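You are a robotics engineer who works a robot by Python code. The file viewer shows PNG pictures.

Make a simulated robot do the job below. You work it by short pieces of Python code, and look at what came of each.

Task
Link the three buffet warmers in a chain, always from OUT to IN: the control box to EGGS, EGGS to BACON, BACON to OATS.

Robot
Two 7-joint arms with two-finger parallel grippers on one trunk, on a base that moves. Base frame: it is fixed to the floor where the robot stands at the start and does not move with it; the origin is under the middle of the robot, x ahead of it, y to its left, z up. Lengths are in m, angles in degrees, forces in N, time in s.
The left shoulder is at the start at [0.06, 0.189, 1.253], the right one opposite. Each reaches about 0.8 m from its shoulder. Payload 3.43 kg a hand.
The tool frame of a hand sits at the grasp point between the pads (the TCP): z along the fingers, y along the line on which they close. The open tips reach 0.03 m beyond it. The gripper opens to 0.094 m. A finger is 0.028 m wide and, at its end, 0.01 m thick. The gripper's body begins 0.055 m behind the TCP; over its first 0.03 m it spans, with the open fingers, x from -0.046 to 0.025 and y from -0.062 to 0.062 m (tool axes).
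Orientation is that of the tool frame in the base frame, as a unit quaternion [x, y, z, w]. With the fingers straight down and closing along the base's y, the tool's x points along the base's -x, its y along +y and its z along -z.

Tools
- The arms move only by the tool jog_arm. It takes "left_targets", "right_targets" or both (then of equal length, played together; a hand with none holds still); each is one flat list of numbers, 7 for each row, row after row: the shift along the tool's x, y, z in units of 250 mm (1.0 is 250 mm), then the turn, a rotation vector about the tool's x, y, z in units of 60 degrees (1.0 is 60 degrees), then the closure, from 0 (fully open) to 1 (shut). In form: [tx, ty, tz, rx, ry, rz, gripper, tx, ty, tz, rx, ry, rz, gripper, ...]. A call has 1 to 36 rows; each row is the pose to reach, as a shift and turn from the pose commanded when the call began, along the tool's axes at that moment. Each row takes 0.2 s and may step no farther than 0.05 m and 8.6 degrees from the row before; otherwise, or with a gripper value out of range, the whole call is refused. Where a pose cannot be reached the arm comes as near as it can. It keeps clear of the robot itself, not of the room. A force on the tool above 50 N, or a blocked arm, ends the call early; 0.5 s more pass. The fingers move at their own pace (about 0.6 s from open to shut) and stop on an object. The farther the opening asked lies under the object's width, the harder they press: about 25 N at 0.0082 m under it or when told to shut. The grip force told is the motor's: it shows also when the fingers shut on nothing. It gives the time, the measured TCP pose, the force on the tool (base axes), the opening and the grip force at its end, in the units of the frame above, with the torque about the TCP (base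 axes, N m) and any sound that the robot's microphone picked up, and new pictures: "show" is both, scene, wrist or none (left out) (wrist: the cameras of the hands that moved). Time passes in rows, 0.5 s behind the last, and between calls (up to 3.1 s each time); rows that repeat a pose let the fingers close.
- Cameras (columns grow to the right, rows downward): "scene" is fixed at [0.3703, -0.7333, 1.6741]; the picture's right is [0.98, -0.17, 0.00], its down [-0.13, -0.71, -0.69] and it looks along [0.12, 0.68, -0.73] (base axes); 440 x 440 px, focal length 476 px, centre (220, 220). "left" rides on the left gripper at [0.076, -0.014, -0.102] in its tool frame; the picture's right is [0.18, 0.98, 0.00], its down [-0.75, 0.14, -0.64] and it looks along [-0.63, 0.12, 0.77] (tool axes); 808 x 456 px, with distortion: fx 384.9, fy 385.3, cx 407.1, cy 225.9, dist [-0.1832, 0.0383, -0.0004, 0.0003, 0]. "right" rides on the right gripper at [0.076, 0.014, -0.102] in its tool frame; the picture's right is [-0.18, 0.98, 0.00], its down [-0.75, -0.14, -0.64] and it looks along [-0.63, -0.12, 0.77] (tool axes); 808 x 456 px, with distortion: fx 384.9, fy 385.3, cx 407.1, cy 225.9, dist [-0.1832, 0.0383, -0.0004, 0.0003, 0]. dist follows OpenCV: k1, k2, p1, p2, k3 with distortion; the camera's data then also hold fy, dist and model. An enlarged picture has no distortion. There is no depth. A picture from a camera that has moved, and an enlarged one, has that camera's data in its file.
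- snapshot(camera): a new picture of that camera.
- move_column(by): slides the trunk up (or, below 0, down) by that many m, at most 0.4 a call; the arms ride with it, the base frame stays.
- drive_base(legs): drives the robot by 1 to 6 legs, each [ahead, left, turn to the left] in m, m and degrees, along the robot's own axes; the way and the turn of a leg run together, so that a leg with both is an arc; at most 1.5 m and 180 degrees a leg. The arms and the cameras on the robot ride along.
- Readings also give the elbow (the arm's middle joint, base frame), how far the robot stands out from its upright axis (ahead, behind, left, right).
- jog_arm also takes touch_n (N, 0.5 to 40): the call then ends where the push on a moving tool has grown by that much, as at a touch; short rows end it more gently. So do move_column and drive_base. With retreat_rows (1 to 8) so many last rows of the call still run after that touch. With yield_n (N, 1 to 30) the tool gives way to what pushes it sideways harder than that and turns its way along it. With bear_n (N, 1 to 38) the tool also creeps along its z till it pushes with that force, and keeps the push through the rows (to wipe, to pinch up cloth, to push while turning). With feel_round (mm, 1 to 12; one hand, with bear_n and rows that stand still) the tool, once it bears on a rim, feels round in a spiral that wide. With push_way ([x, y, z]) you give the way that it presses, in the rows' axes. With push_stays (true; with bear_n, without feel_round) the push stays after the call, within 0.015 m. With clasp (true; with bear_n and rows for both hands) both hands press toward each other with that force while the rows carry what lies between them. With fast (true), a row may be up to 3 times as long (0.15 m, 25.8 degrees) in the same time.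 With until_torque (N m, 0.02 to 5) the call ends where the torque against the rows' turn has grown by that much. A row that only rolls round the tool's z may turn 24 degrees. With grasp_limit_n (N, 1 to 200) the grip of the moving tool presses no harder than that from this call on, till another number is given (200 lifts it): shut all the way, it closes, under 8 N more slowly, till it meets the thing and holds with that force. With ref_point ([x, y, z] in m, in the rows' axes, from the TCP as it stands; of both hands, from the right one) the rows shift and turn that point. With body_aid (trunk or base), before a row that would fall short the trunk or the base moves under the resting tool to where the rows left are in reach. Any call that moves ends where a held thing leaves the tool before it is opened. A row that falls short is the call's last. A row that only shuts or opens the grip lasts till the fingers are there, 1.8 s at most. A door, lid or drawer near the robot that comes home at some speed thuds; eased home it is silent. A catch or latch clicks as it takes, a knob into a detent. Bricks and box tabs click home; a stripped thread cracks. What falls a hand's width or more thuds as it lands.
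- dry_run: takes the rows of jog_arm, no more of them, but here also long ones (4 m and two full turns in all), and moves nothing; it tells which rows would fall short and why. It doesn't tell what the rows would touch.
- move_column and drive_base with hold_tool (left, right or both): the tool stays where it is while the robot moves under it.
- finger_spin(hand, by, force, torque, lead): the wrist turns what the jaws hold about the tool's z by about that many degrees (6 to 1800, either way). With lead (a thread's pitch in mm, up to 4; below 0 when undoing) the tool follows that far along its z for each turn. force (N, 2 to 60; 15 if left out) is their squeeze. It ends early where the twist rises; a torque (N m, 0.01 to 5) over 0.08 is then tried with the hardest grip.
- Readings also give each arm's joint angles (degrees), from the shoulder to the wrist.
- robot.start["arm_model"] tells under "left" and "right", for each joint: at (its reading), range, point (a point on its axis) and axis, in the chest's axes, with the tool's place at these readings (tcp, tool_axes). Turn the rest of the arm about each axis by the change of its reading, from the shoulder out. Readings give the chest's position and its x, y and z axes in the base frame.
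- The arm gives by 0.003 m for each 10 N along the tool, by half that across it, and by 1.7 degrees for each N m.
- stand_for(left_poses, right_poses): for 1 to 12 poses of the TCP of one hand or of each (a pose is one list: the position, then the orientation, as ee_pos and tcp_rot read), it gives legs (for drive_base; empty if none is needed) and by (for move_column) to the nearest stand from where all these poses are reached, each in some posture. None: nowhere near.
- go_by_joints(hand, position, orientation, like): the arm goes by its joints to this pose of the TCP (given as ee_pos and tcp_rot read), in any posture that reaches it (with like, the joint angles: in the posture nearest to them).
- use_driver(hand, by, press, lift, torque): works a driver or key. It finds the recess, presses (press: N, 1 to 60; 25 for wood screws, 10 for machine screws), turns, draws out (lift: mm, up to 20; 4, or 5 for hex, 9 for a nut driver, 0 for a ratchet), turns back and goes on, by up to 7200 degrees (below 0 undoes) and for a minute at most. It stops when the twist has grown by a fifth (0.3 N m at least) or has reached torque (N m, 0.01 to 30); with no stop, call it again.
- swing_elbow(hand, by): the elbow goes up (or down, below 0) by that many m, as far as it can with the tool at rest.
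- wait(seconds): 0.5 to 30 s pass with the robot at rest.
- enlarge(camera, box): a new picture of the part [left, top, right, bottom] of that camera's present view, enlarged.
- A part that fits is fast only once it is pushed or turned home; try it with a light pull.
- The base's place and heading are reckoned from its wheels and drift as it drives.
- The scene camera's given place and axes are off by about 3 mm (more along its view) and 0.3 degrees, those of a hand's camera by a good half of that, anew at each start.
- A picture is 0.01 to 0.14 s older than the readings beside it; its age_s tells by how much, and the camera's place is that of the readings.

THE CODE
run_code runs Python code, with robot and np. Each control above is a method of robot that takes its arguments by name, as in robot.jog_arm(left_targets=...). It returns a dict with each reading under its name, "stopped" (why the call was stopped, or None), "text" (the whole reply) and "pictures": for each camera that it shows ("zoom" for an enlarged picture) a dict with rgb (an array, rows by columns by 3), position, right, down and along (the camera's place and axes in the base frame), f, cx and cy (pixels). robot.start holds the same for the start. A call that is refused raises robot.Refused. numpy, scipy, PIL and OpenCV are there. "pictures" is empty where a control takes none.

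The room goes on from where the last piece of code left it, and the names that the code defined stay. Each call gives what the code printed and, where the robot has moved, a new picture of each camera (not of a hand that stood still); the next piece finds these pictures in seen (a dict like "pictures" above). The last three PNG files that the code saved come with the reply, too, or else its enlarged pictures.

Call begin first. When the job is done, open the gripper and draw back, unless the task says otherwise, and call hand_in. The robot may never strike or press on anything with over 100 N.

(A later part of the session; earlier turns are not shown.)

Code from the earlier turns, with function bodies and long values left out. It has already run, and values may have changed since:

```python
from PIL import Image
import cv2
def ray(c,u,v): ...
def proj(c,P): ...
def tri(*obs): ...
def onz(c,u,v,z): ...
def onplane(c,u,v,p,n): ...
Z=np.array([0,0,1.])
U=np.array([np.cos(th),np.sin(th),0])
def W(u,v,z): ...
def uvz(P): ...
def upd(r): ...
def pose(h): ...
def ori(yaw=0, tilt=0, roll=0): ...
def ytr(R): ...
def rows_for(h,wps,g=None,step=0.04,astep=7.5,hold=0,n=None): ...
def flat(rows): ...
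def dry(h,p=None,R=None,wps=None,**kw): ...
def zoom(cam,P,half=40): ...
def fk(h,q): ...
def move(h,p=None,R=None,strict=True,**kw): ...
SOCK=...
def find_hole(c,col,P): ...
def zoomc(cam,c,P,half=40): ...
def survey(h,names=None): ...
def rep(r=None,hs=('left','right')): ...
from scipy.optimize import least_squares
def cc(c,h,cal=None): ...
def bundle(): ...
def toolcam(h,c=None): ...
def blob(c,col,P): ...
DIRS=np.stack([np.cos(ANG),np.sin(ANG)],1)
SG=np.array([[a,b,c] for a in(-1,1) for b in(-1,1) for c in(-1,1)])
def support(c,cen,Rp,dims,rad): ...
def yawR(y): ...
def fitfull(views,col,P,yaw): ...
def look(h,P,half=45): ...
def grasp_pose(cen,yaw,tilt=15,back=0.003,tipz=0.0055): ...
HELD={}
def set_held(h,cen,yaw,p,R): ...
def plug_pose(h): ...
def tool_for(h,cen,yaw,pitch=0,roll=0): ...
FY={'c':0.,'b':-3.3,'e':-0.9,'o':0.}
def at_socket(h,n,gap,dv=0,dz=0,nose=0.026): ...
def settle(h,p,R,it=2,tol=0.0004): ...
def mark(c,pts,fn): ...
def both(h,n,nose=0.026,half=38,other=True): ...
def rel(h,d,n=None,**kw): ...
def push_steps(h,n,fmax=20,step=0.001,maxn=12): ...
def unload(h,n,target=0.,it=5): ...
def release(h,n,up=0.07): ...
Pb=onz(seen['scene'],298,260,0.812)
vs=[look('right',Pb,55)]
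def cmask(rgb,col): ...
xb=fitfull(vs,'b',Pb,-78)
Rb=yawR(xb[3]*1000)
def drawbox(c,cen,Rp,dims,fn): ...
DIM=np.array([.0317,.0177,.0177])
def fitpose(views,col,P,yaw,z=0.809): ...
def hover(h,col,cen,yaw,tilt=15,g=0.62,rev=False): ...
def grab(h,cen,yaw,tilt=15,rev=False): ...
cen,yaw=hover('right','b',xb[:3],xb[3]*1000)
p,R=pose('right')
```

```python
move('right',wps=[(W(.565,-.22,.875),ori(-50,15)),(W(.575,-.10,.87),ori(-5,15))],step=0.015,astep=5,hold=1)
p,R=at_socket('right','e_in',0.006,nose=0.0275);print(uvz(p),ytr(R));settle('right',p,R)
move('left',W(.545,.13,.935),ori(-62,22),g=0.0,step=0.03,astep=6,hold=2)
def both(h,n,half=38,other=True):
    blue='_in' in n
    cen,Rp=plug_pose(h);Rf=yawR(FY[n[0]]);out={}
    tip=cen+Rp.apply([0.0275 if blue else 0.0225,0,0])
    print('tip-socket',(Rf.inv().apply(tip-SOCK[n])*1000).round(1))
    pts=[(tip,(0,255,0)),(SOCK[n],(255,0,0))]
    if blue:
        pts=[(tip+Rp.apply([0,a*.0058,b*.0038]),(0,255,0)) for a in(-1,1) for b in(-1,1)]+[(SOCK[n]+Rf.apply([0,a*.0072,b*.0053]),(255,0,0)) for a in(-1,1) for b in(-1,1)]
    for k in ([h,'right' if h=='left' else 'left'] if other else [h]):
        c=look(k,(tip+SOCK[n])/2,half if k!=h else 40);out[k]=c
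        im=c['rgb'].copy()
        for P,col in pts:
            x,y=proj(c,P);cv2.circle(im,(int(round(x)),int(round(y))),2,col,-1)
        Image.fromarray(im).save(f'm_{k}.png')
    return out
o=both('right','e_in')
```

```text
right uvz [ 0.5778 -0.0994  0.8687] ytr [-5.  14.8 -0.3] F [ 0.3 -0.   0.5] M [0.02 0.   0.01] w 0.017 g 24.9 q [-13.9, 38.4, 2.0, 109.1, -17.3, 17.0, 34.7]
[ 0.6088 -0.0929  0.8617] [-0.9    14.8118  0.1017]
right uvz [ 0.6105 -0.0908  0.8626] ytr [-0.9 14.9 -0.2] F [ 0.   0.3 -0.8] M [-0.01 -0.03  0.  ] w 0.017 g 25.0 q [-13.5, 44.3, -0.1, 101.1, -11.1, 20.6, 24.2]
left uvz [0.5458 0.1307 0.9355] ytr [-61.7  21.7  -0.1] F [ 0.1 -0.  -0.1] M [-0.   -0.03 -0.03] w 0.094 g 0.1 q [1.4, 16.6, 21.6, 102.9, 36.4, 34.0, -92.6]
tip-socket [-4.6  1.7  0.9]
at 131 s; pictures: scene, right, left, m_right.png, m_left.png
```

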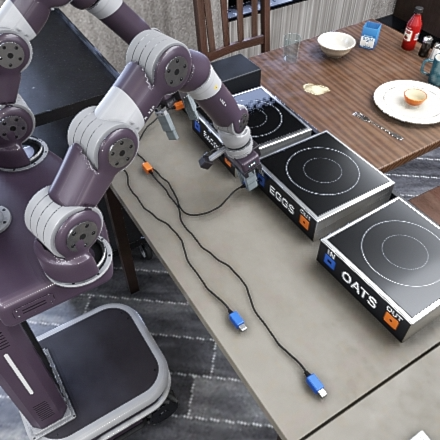

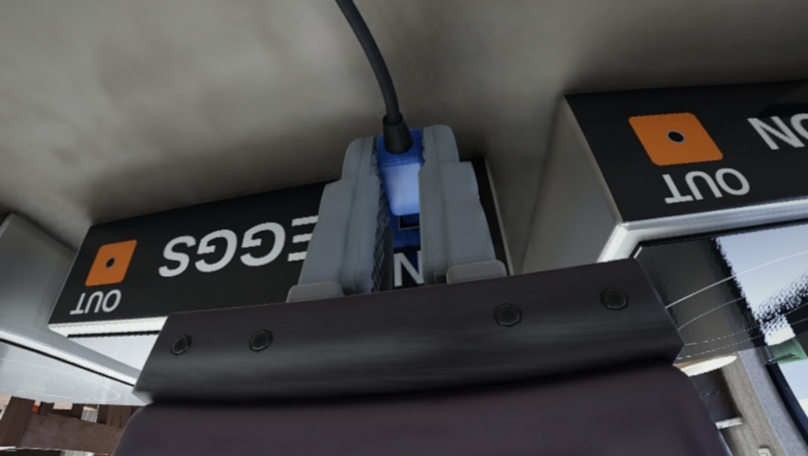

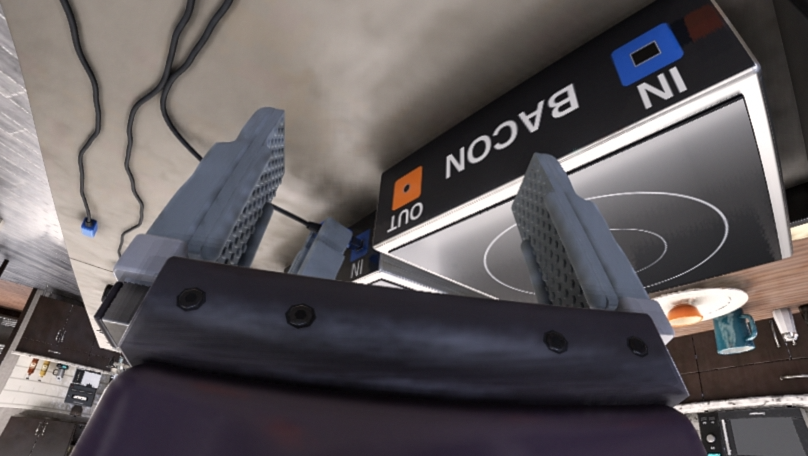

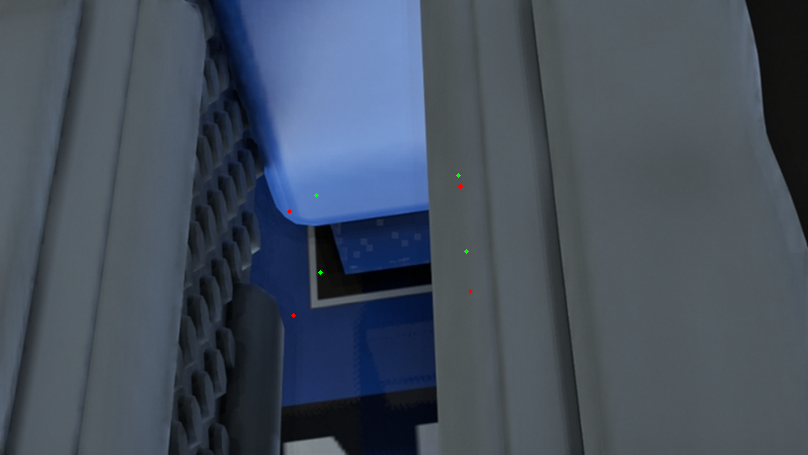

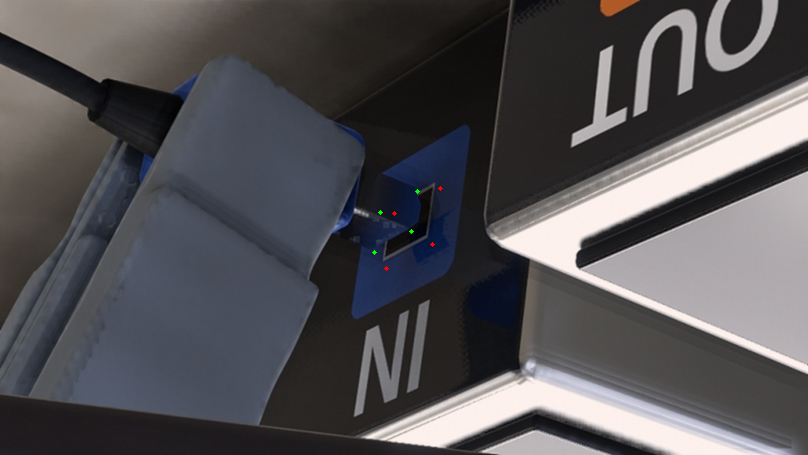

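```python
rel('right',[0.002,-0.0020,-0.0014],n='e_in',step=0.002,hold=3)
def both(h,n,half=30,other=True):
    blue='_in' in n
    cen,Rp=plug_pose(h);Rf=yawR(FY[n[0]]);out={}
    tip=cen+Rp.apply([0.0275 if blue else 0.0225,0,0])
    print('tip-socket',(Rf.inv().apply(tip-SOCK[n])*1000).round(1))
    pts=[(tip,(0,255,0)),(SOCK[n],(255,0,0))]
    if blue:
        pts=[(tip+Rp.apply([0,a*.0058,b*.0038]),(0,255,0)) for a in(-1,1) for b in(-1,1)]+[(SOCK[n]+Rf.apply([0,a*.0072,b*.0053]),(255,0,0)) for a in(-1,1) for b in(-1,1)]
    for k in ([h,'right' if h=='left' else 'left'] if other else [h]):
        c=look(k,(tip+SOCK[n])/2,20 if k!=h else half);out[k]=c
        im=(255*(c['rgb']/255.)**0.6).astype(np.uint8).copy()
        for P,col in pts:
            x,y=proj(c,P);cv2.circle(im,(int(round(x)),int(round(y))),2,col,-1)
        Image.fromarray(im).save(f'm_{k}.png')
    return out
o=both('right','e_in')
```

```text
right uvz [ 0.6123 -0.0927  0.8607] ytr [-1.  14.9 -0.1] F [ 0.3  0.1 -0.1] M [0.01 0.01 0.01] w 0.017 g 25.2 q [-13.2, 44.6, -0.1, 100.9, -10.9, 20.4, 23.7]
tip-socket [-2.4  0.1 -0.9]
at 132 s; pictures: scene, m_right.png, m_left.png
```

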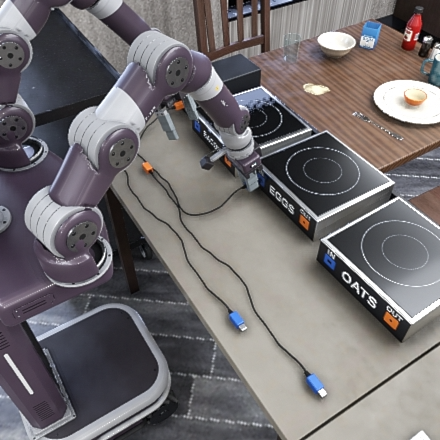

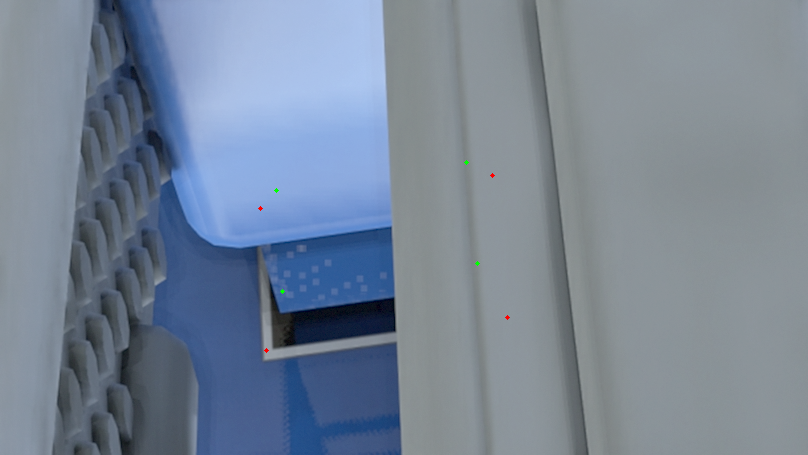

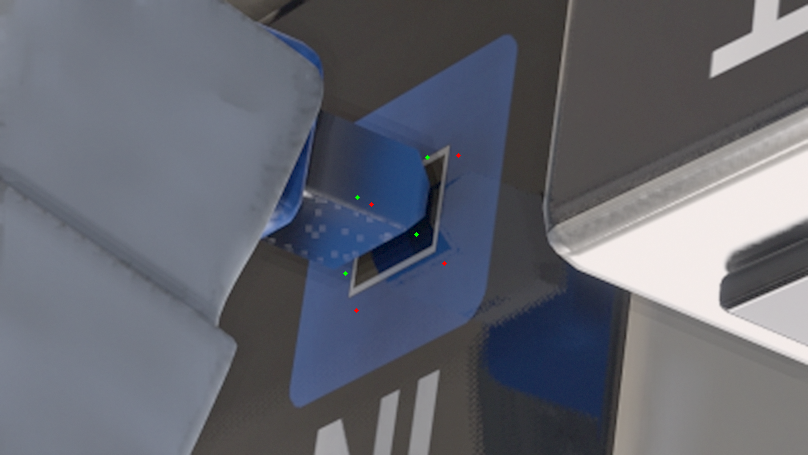

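```python
hP,e1=tri((o['right'],264,360),(o['left'],349,296));tP,e2=tri((o['right'],280,313),(o['left'],340,268))
d=yawR(FY['e']).inv().apply(tP-hP)*1000
print(e1,e2,d,'want v +1.3, z -1.4')
```

```text
[0.001, 0.001] [0.0009, 0.0009] [-2.1145  1.4143 -1.6538] want v +1.3, z -1.4
at 132 s; pictures: none, as the robot has not moved
```

```python
r=rel('right',[0.014,0,0.0001],n='e_in',step=0.001,touch_n=5,hold=2)
o=both('right','e_in')
```

```text
STOPPED: stopped in row 10 (right hand): the force on the tool changed by as much as was asked; the commanded pose now lies on the row's line, as far along as the tool got
  | stopped in row 10 (right hand) the force on the tool changed by as much as was asked; the commanded pose now lies on the row's line, as far along as the tool got
right uvz [ 0.6191 -0.0937  0.8601] ytr [-0.9 14.7 -0.3] F [ 0.6 -0.3 -0.6] M [-0.03  0.   -0.02] w 0.017 g 25.5 q [-13.0, 45.6, -0.6, 99.1, -9.9, 22.0, 22.5]
tip-socket [ 4.2 -0.9 -1.7]
at 135 s; pictures: scene, right, m_right.png, m_left.png
```

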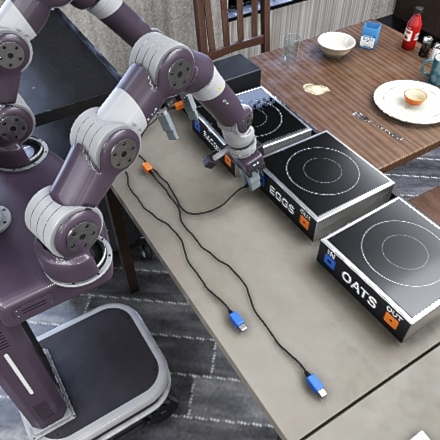

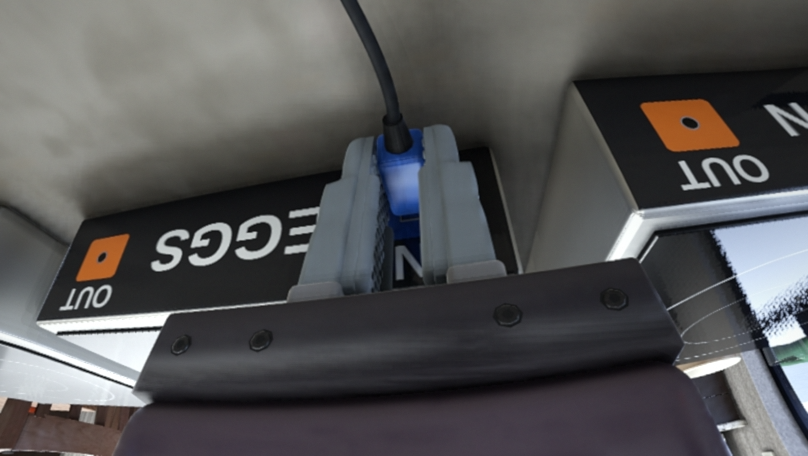

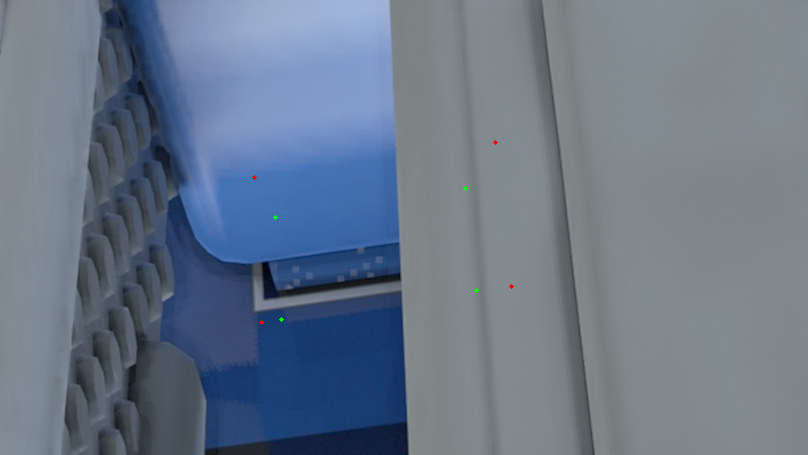

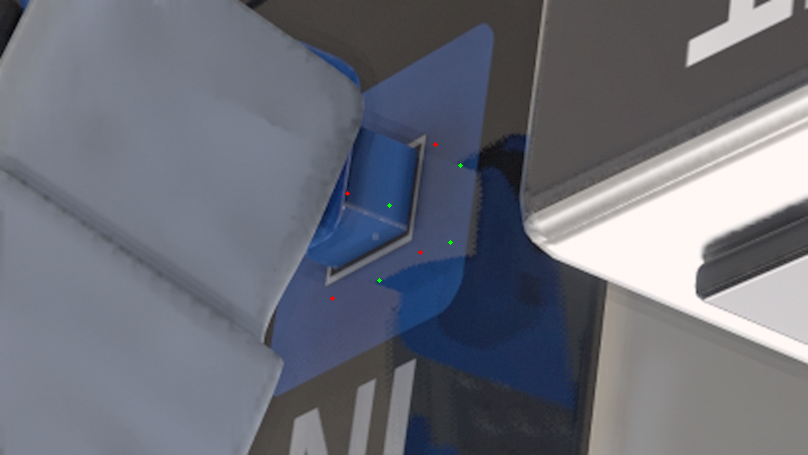

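```python
r=push_steps('right','e_in',fmax=21,maxn=18)
o=both('right','e_in')
```

```text
0 [ 0.6191 -0.0937  0.8601] [-0.9 14.7 -0.3] [ 1.6  0.2 -0.4] 0.017 []
1 [ 0.6191 -0.0936  0.8602] [-0.9 14.4 -0.3] [-2.1 -0.7  0.1] 0.017 []
2 [ 0.6187 -0.0935  0.861 ] [-1.  14.9 -0.1] [-3.4 -0.2 -0.6] 0.0169 []
3 [ 0.6191 -0.0934  0.8611] [-1.  14.7 -0.2] [-5.  -1.4  0.9] 0.0169 []
4 [ 0.6196 -0.0942  0.8599] [-1.  14.6 -0.2] [-6.9  0.4  0.5] 0.0169 []
5 [ 0.6198 -0.0942  0.8599] [-1.  14.6 -0.2] [-7.3  0.1  1.1] 0.0169 []
6 [ 0.6214 -0.0928  0.8608] [-0.9 14.5 -0.2] [-10.1  -0.1   1.7] 0.0169 []
7 [ 0.6217 -0.0928  0.8608] [-0.9 14.6 -0.3] [-10.8  -0.6   1.3] 0.0169 []
8 [ 0.6212 -0.0943  0.8603] [-0.8 14.5 -0.2] [-12.7   1.1   2. ] 0.0169 []
9 [ 0.624  -0.0947  0.8624] [-0.9 14.5 -0.2] [-10.2  -0.5   1.5] 0.0169 []
10 [ 0.6262 -0.0935  0.8623] [-0.9 14.6 -0.3] [-9.7 -0.4  1.4] 0.0169 ['heard: snap']
11 [ 0.6261 -0.0927  0.8614] [-0.9 14.6 -0.3] [-10.1  -0.3   1.6] 0.0169 []
12 [ 0.6263 -0.0926  0.8615] [-0.8 14.5 -0.3] [-10.5  -0.3   1.3] 0.0169 []
13 [ 0.6264 -0.0927  0.8616] [-0.8 14.2 -0.3] [-13.2   1.1   1.6] 0.0169 []
14 [ 0.6266 -0.0927  0.8617] [-0.9 14.  -0.2] [-15.7   0.3   1.9] 0.0169 []
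15 [ 0.6266 -0.0927  0.8617] [-0.9 14.  -0.2] [-18.5   0.4   3.8] 0.0169 []
16 [ 0.6266 -0.0936  0.8609] [-0.9 13.8 -0.2] [-21.5   1.    1.8] 0.0169 []
tip-socket [11.3 -0.6 -1.5]
at 150 s; pictures: scene, right, m_right.png, m_left.png
```

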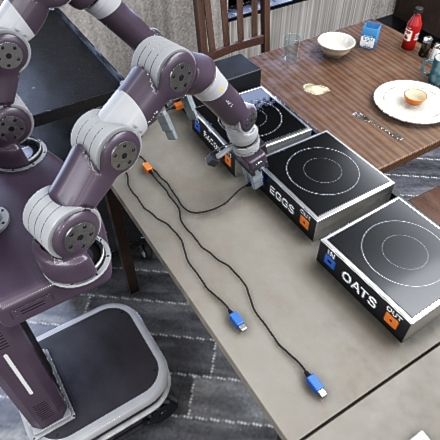

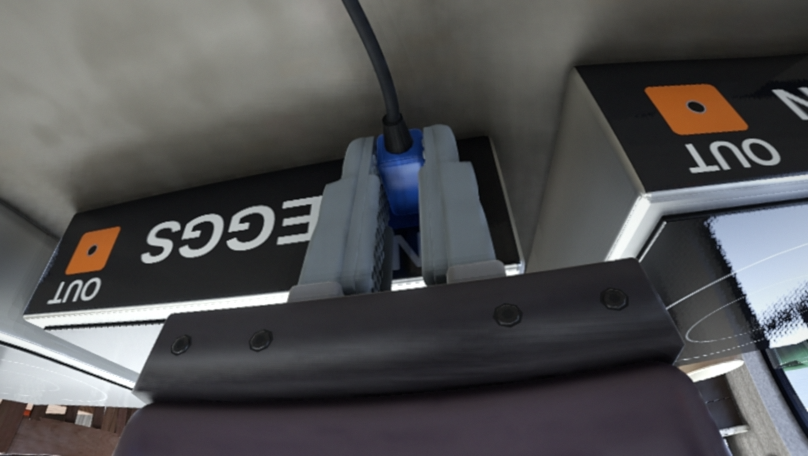

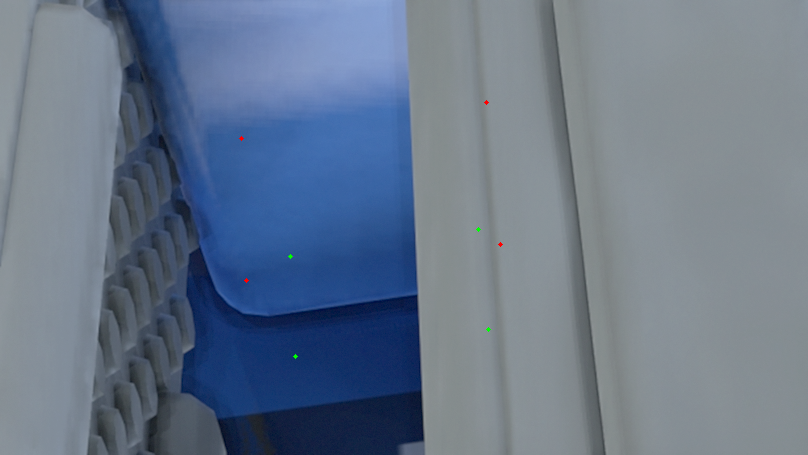

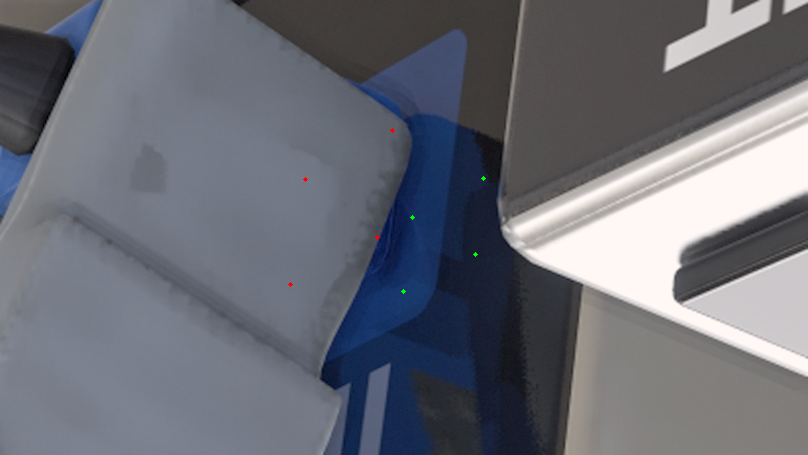

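```python
unload('right','e_in',target=2.5,it=5)
unload('right','e_in',it=3)
release('right','e_in')
a=look('left',SOCK['e_in']-U*0.015,32);b=look('right',SOCK['e_in']-U*0.015,50)
```

```text
F [-21.1   1.    1.7] [ 0.6266 -0.0936  0.8609]
  F [-11.4   0.3   1.4] [ 0.6265 -0.0936  0.8607]
  F [ 1.8 -1.2 -0.4] [ 0.6254 -0.0947  0.8608]
  F [ 3.5 -1.3 -1.3] [ 0.6254 -0.0947  0.8608]
  F [ 3.6 -1.5 -1.4] [ 0.6254 -0.0947  0.8608]
  F [ 1.8  2.5 -0.8] [ 0.6253 -0.0949  0.8608]
  F [ 1.8  0.7 -0.3] [ 0.6253 -0.0948  0.8608]
  F [-2.3 -1.   0.3] [ 0.6254 -0.0948  0.8609]
right uvz [ 0.5947 -0.0934  0.9302] ytr [-0.8 15.  -0.1] F [0.4 0.1 0. ] M [-0.04  0.01  0.01] w 0.0359 g 0.1 q [-13.7, 34.6, -1.8, 104.8, -8.2, 28.1, 21.3]
at 161 s; pictures: scene, right, 291_zoom.png, 293_zoom.png
```

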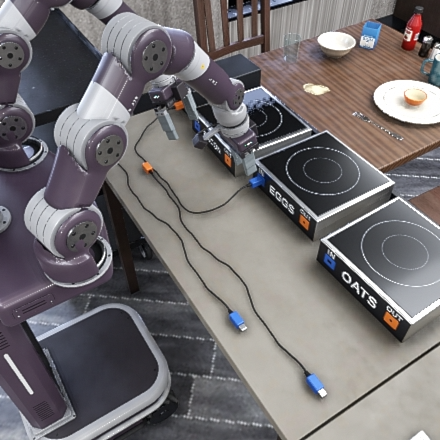

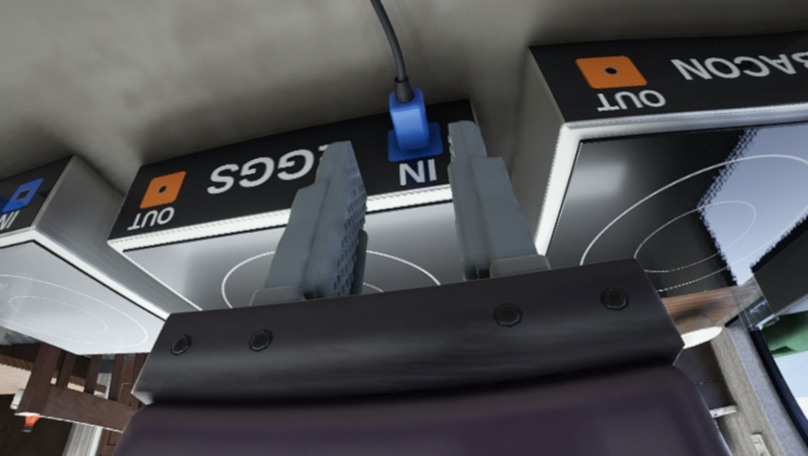

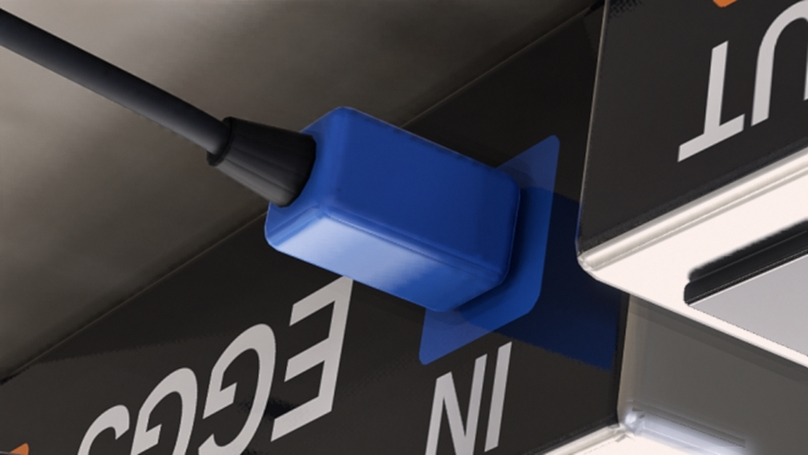

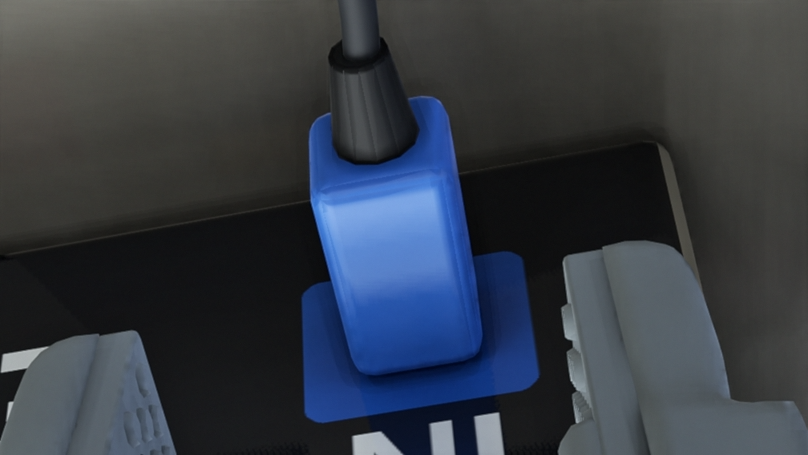

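```python
move('right',W(.48,-.28,.96),ori(0,5),quiet=True)
move('left',W(.36,.10,.96),ori(0,0),g=0.,hold=2)
Po=W(.435,.145,.809)
c1=robot.snapshot(camera='left')['pictures']['left']
vs=[look('left',Po,80)]
move('left',W(.43,.09,.95),ori(88,10),hold=2)
vs.append(look('left',Po,80))
r=robot.enlarge(camera='scene',box=[80,110,220,250])
```

```text
left uvz [0.3594 0.1013 0.9594] ytr [-0.   0.2 -0.2] F [-0.4 -0.1  0.1] M [-0.03  0.01 -0.02] w 0.094 g 0.0 q [-21.6, -3.8, 14.7, 134.8, 0.0, 34.1, 21.7]
left uvz [0.43   0.0892 0.9498] ytr [88.3 10.3  0. ] F [ 0.4  0.2 -0.1] M [-0.01  0.    0.  ] w 0.094 g 0.1 q [-25.0, 9.4, 16.2, 116.6, -13.9, 42.8, 124.0]
at 168 s; pictures: scene, right, left, 299_zoom.png, 302_zoom.png, 303_zoom.png
```

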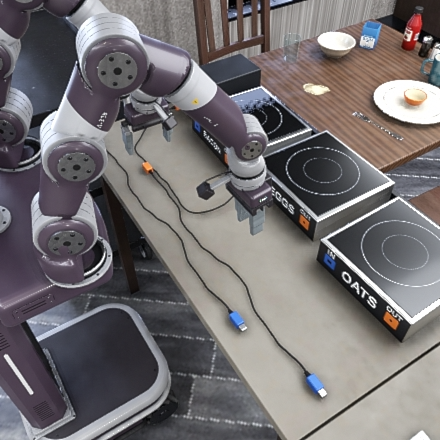

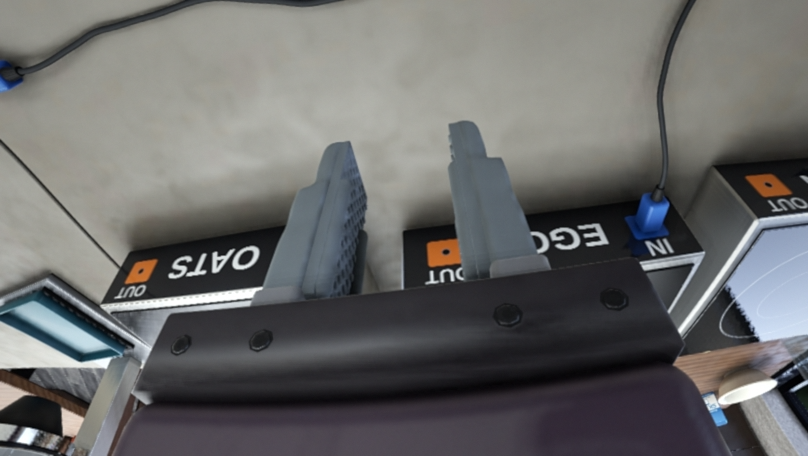

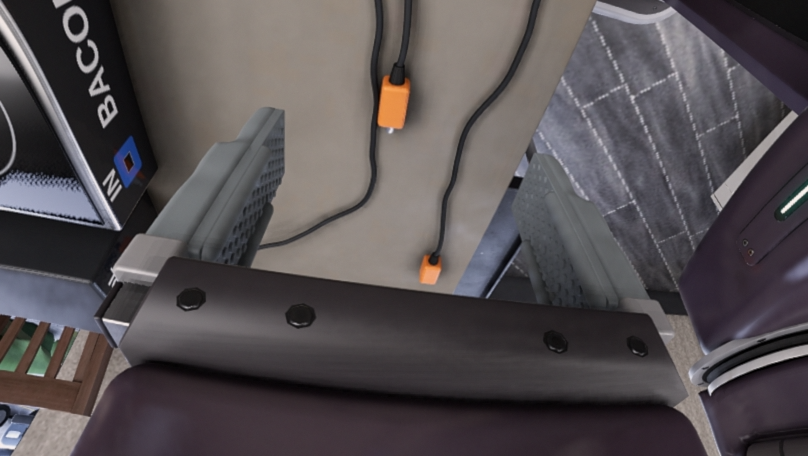

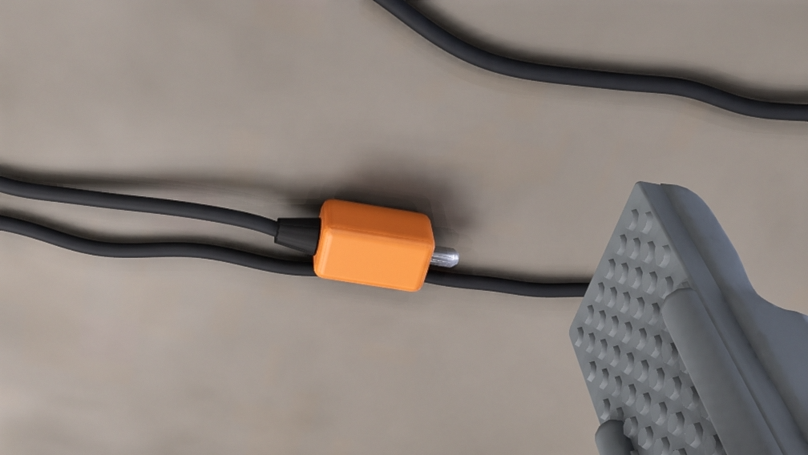

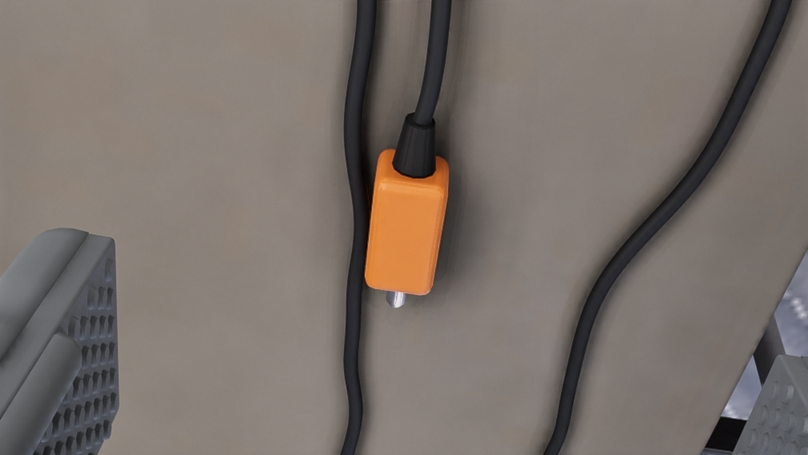

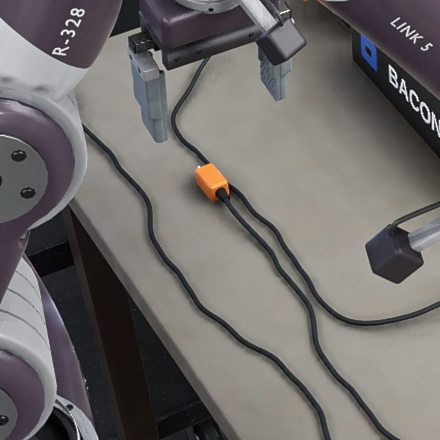

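```python
cen,yaw=fitpose(vs,'o',Po,88)
cl=cc(seen['left'],'left')
for n,pts in [('c3',[(379,5),(375,70),(374,130),(373,180),(355,206),(300,235)]),('c2',[(408,5),(403,55)]),('c1',[(535,5),(505,80),(466,130),(447,195),(437,255)])]:
    print(n,[uvz(onz(cl,*p,.802))[:2].round(3).tolist() for p in pts])
for p in [(592,5),(535,140),(468,295)]: print('edge',uvz(onz(cl,*p,.8)))
```

```text
cen [0.4361 0.139  0.8127] yaw 88.7 rms 1.40
c3 [[0.452, 0.079], [0.45, 0.122], [0.446, 0.171], [0.443, 0.222], [0.456, 0.257], [0.509, 0.31]]
c2 [[0.436, 0.077], [0.434, 0.109]]
c1 [[0.362, 0.062], [0.364, 0.114], [0.38, 0.159], [0.378, 0.228], [0.368, 0.317]]
edge [0.3276 0.0536 0.8   ]
edge [0.3245 0.1587 0.8   ]
edge [0.3117 0.3946 0.8   ]
at 168 s; pictures: none, as the robot has not moved
```

```python
for i in range(2): drawbox(vs[i],cen,yawR(yaw),DIM,f'box{i}.png')
R=ori(88,0)
move('left',W(.420,.200,.88),R,g=1.0,hold=3,step=0.025)
r=move('left',W(.420,.200,.827),R,step=0.004,touch_n=3,hold=1)
```

```text
left uvz [0.4198 0.2003 0.881 ] ytr [88.1 -0.   0. ] F [ 0.3  0.4 -0.3] M [ 0.03  0.01 -0.03] w 0.0001 g 19.7 q [2.7, 11.1, 23.8, 124.0, 0.2, 21.0, 85.3]
STOPPED: stopped in row 15 (left hand): the force on the tool changed by as much as was asked; the commanded pose now lies on the row's line, as far along as the tool got
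  | stopped in row 15 (left hand) the force on the tool changed by as much as was asked; the commanded pose now lies on the row's line, as far along as the tool got
left uvz [0.4214 0.1991 0.8304] ytr [87.5  0.   0.2] F [-0.1 -0.3 -0.2] M [-0.01 -0.02 -0.05] w 0.0001 g 20.1 q [2.4, 18.4, 28.8, 120.9, 0.1, 11.9, 85.1]
at 174 s; pictures: scene, left, box0.png, box1.png
```

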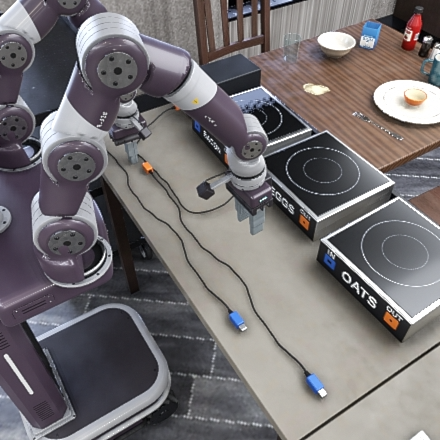

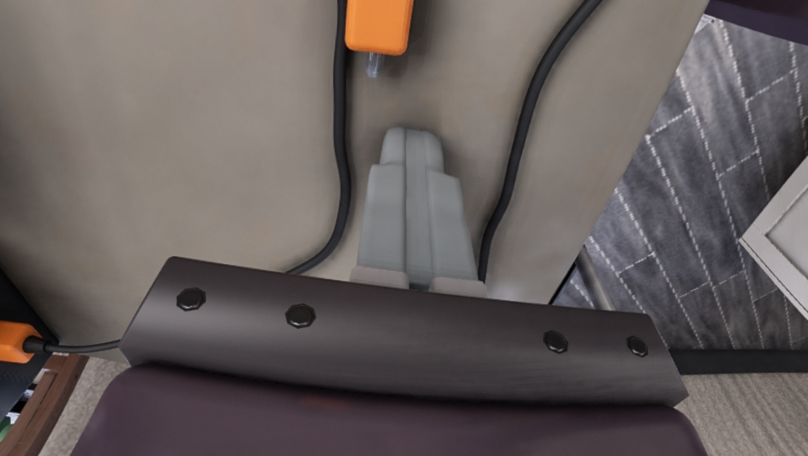

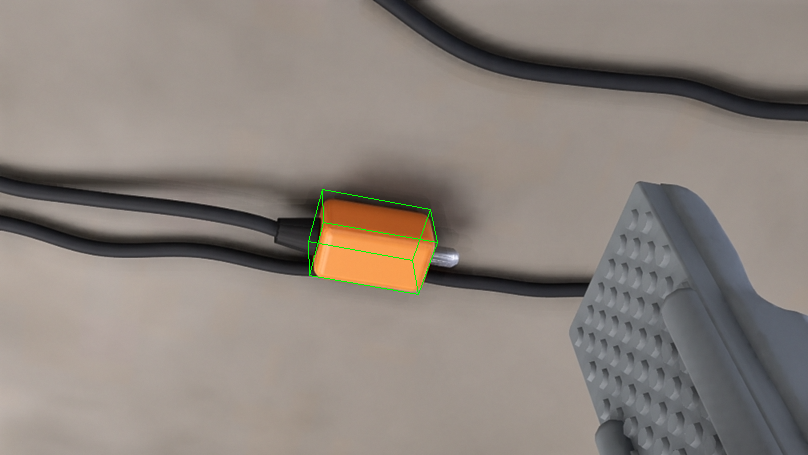

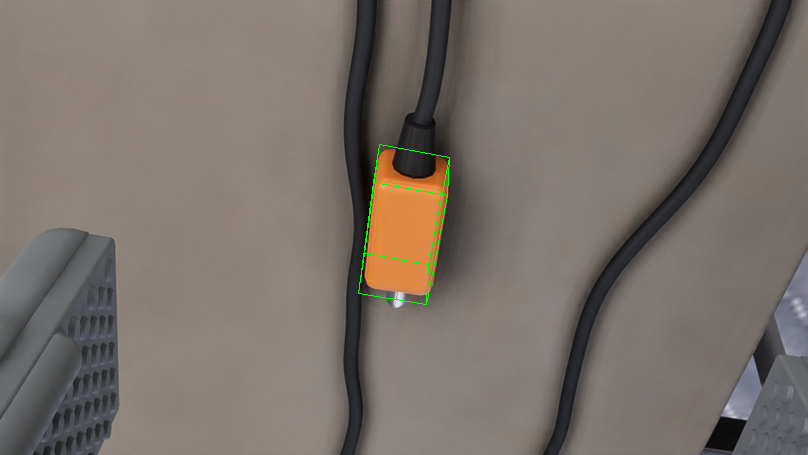

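```python
rel('left',[0,0,0.0008],quiet=True)
rel('left',[0.06,0,0],step=0.005,touch_n=5)
rel('left',[-0.004,0,0.06],step=0.015)
move('left',W(.435,.10,.93),ori(88,10),g=0.4,hold=3)
cen,yaw=fitpose([look('left',Po,80)],'o',Po,88)
```

```text
left uvz [0.4812 0.1992 0.8297] ytr [87.5  0.   0.2] F [ 0.1 -0.2  0.3] M [-0.02  0.01  0.  ] w 0.0001 g 19.5 q [2.0, 25.7, 24.5, 109.5, 0.1, 20.3, 85.7]
left uvz [0.475  0.1998 0.8894] ytr [87.5 -0.   0. ] F [-1.1 -0.6 -0.4] M [-0.02  0.01  0.01] w 0.0001 g 19.3 q [2.1, 17.5, 20.7, 112.8, 0.1, 29.0, 85.5]
left uvz [0.4363 0.0996 0.9297] ytr [88.1 10.1 -0. ] F [-0.1 -0.5  0.2] M [-0.01  0.01  0.  ] w 0.0565 g 0.2 q [-22.9, 10.4, 19.6, 115.9, -15.1, 38.7, 123.3]
cen [0.4368 0.1396 0.8089] yaw 89.3 rms 0.19
at 180 s; pictures: scene, left, 313_zoom.png
```

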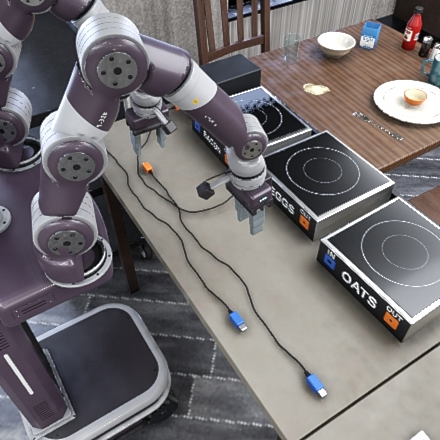

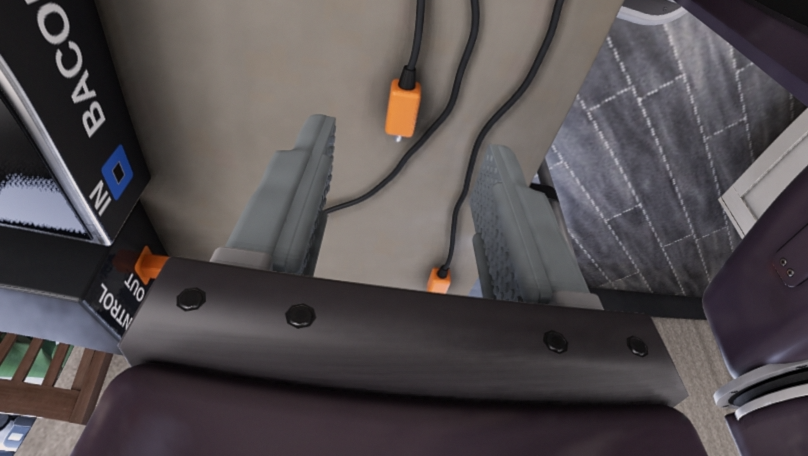

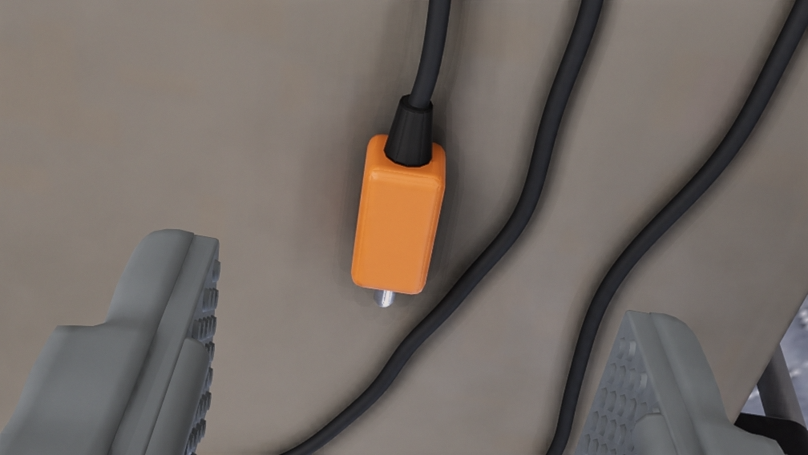

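```python
O2=(cen,yaw)
move('left',W(.44,.36,.97),ori(30,5),g=0.3,quiet=True)
move('right',W(.40,-.10,.92),ori(10,0),hold=2)
Px=onz(seen['scene'],180,208,.802);print(uvz(Px))
a=look('right',Px,70)
r=robot.enlarge(camera='scene',box=[130,150,230,250])
```

```text
right uvz [ 0.3992 -0.0978  0.9206] ytr [ 9.9  0.3 -0.2] F [-0.4  0.6 -0. ] M [-0.03  0.04  0.02] w 0.0359 g 0.0 q [-19.4, 12.7, 7.5, 133.4, -0.4, 26.2, 9.7]
[ 0.4418 -0.0292  0.802 ]
at 184 s; pictures: scene, right, left, 318_zoom.png, 319_zoom.png
```

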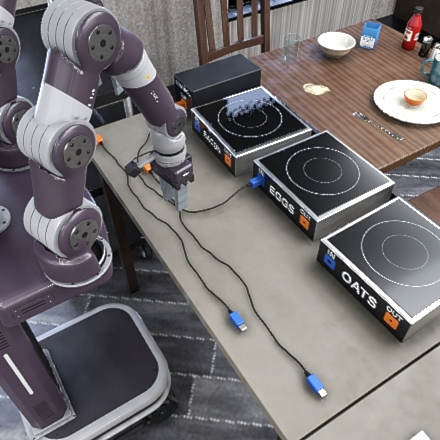

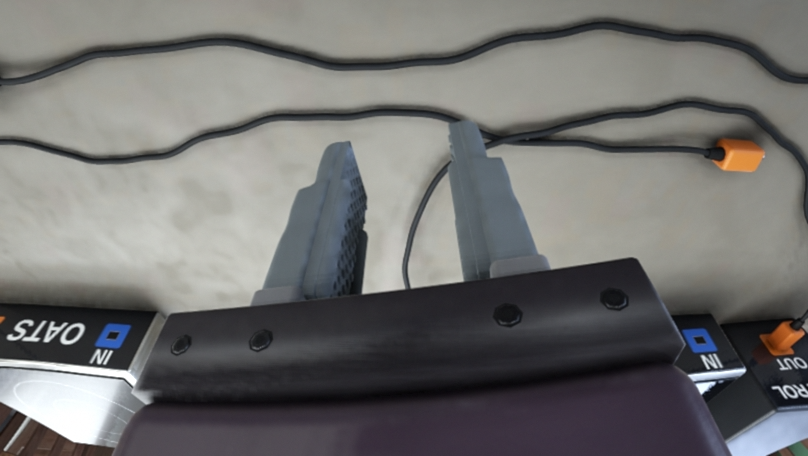

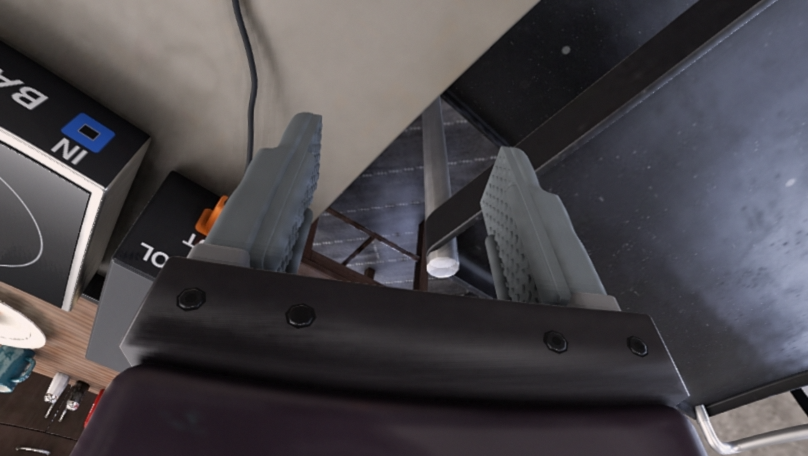

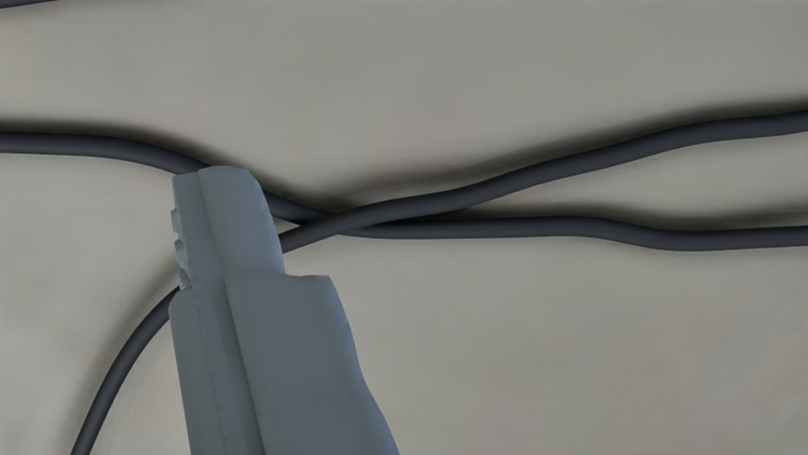

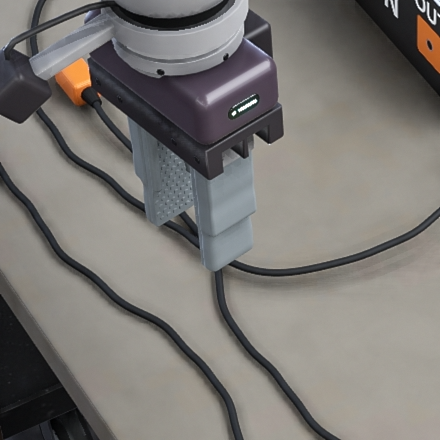

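```python
move('right',W(.48,-.28,.96),ori(0,5),quiet=True)
move('left',W(.44,.16,.94),ori(80,10),quiet=True)
cen,yaw=hover('left','o',*O2,g=0.66)
```

```text
cen [0.4353 0.1404 0.809 ] yaw 89.4 rms 0.14
at 189 s; pictures: scene, right, left, hover.png
```

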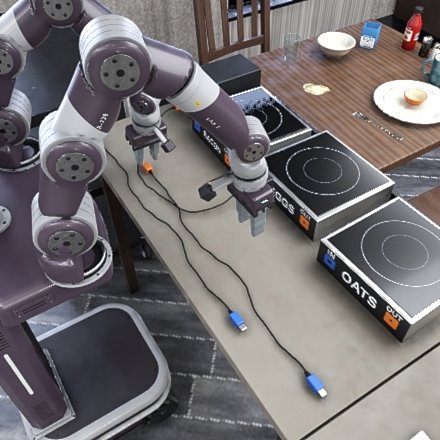

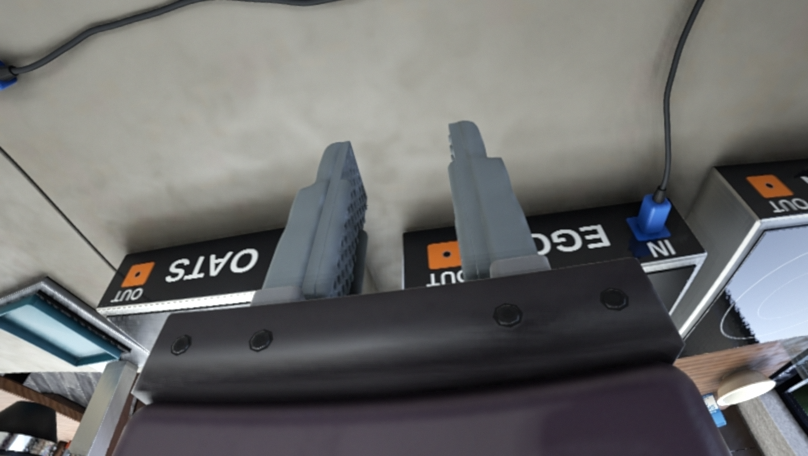

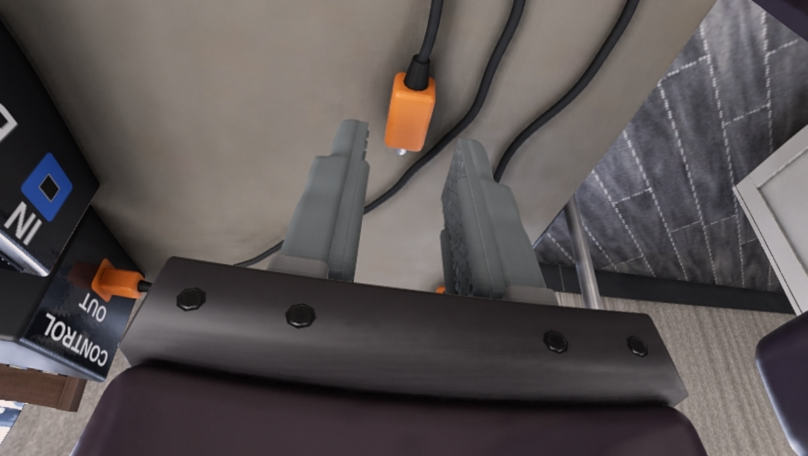

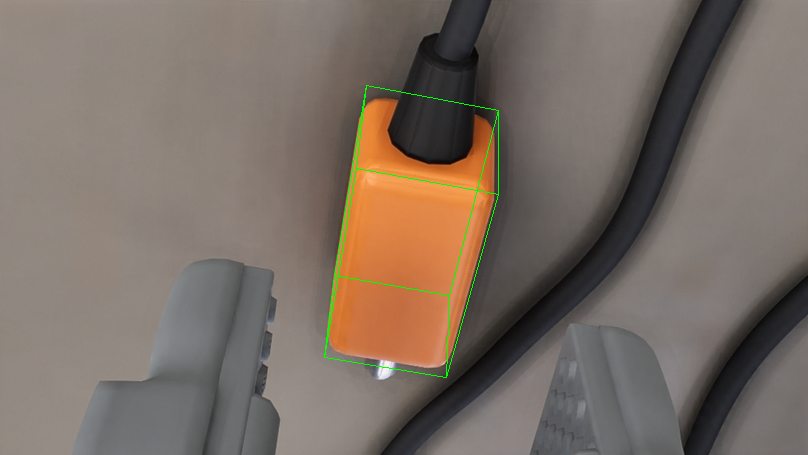

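```python
grab('left',cen,yaw)
rel('left',[0,0,0.012],step=0.004,quiet=True)
p,R=tool_for('left',W(.540,.095,.822),50)
move('left',p,R,step=0.01,astep=4,hold=1)
def lay(h,up=0.07):
    c,Rp=plug_pose(h)
    r=rel(h,[0,0,0.8085-c[2]],step=0.002,touch_n=3,hold=1)
    move(h,None,None,g=0.62,hold=4,quiet=True)
    rel(h,[0,0,up],step=0.015,hold=1)
lay('left')
cen,yaw=fitpose([look('left',W(.54,.095,.809),80)],'o',W(.54,.095,.809),50);O2=(cen,yaw)
```

```text
left uvz [0.4359 0.1294 0.8335] ytr [89.5 15.  -0. ] F [ 0.4  0.5 -0.1] M [ 0.03 -0.01 -0.02] w 0.0314 g 0.2 q [-20.6, 19.2, 33.3, 109.8, -32.9, 26.6, 141.0]
left uvz [0.4358 0.1295 0.8338] ytr [89.5 15.  -0. ] F [ 0.1  0.  -0.1] M [0.   0.01 0.02] w 0.0167 g 25.1 q [-20.6, 19.2, 33.3, 109.9, -32.8, 26.7, 140.9]
held [-0.0041  0.      0.0268]
left uvz [0.5322 0.0868 0.8454] ytr [49.9 14.9 -0.2] F [0.1 0.2 0.1] M [0.01 0.01 0.01] w 0.0167 g 25.7 q [-21.4, 29.2, 23.6, 99.0, -32.6, 26.8, 100.7]
left uvz [0.5332 0.087  0.8337] ytr [50.  15.  -0.2] F [0.9 0.1 0.1] M [ 0.    0.   -0.01] w 0.0167 g 24.9 q [-21.5, 30.6, 24.8, 98.0, -34.3, 25.6, 102.7]
left uvz [0.533  0.0861 0.9035] ytr [50.  15.  -0.2] F [-0.5  0.4  0.3] M [ 0.03 -0.   -0.01] w 0.0359 g 0.0 q [-21.4, 23.3, 19.2, 101.0, -25.7, 34.1, 92.8]
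cen [0.5373 0.0967 0.809 ] yaw 48.9 rms 0.11
at 202 s; pictures: scene, left, 337_zoom.png
```

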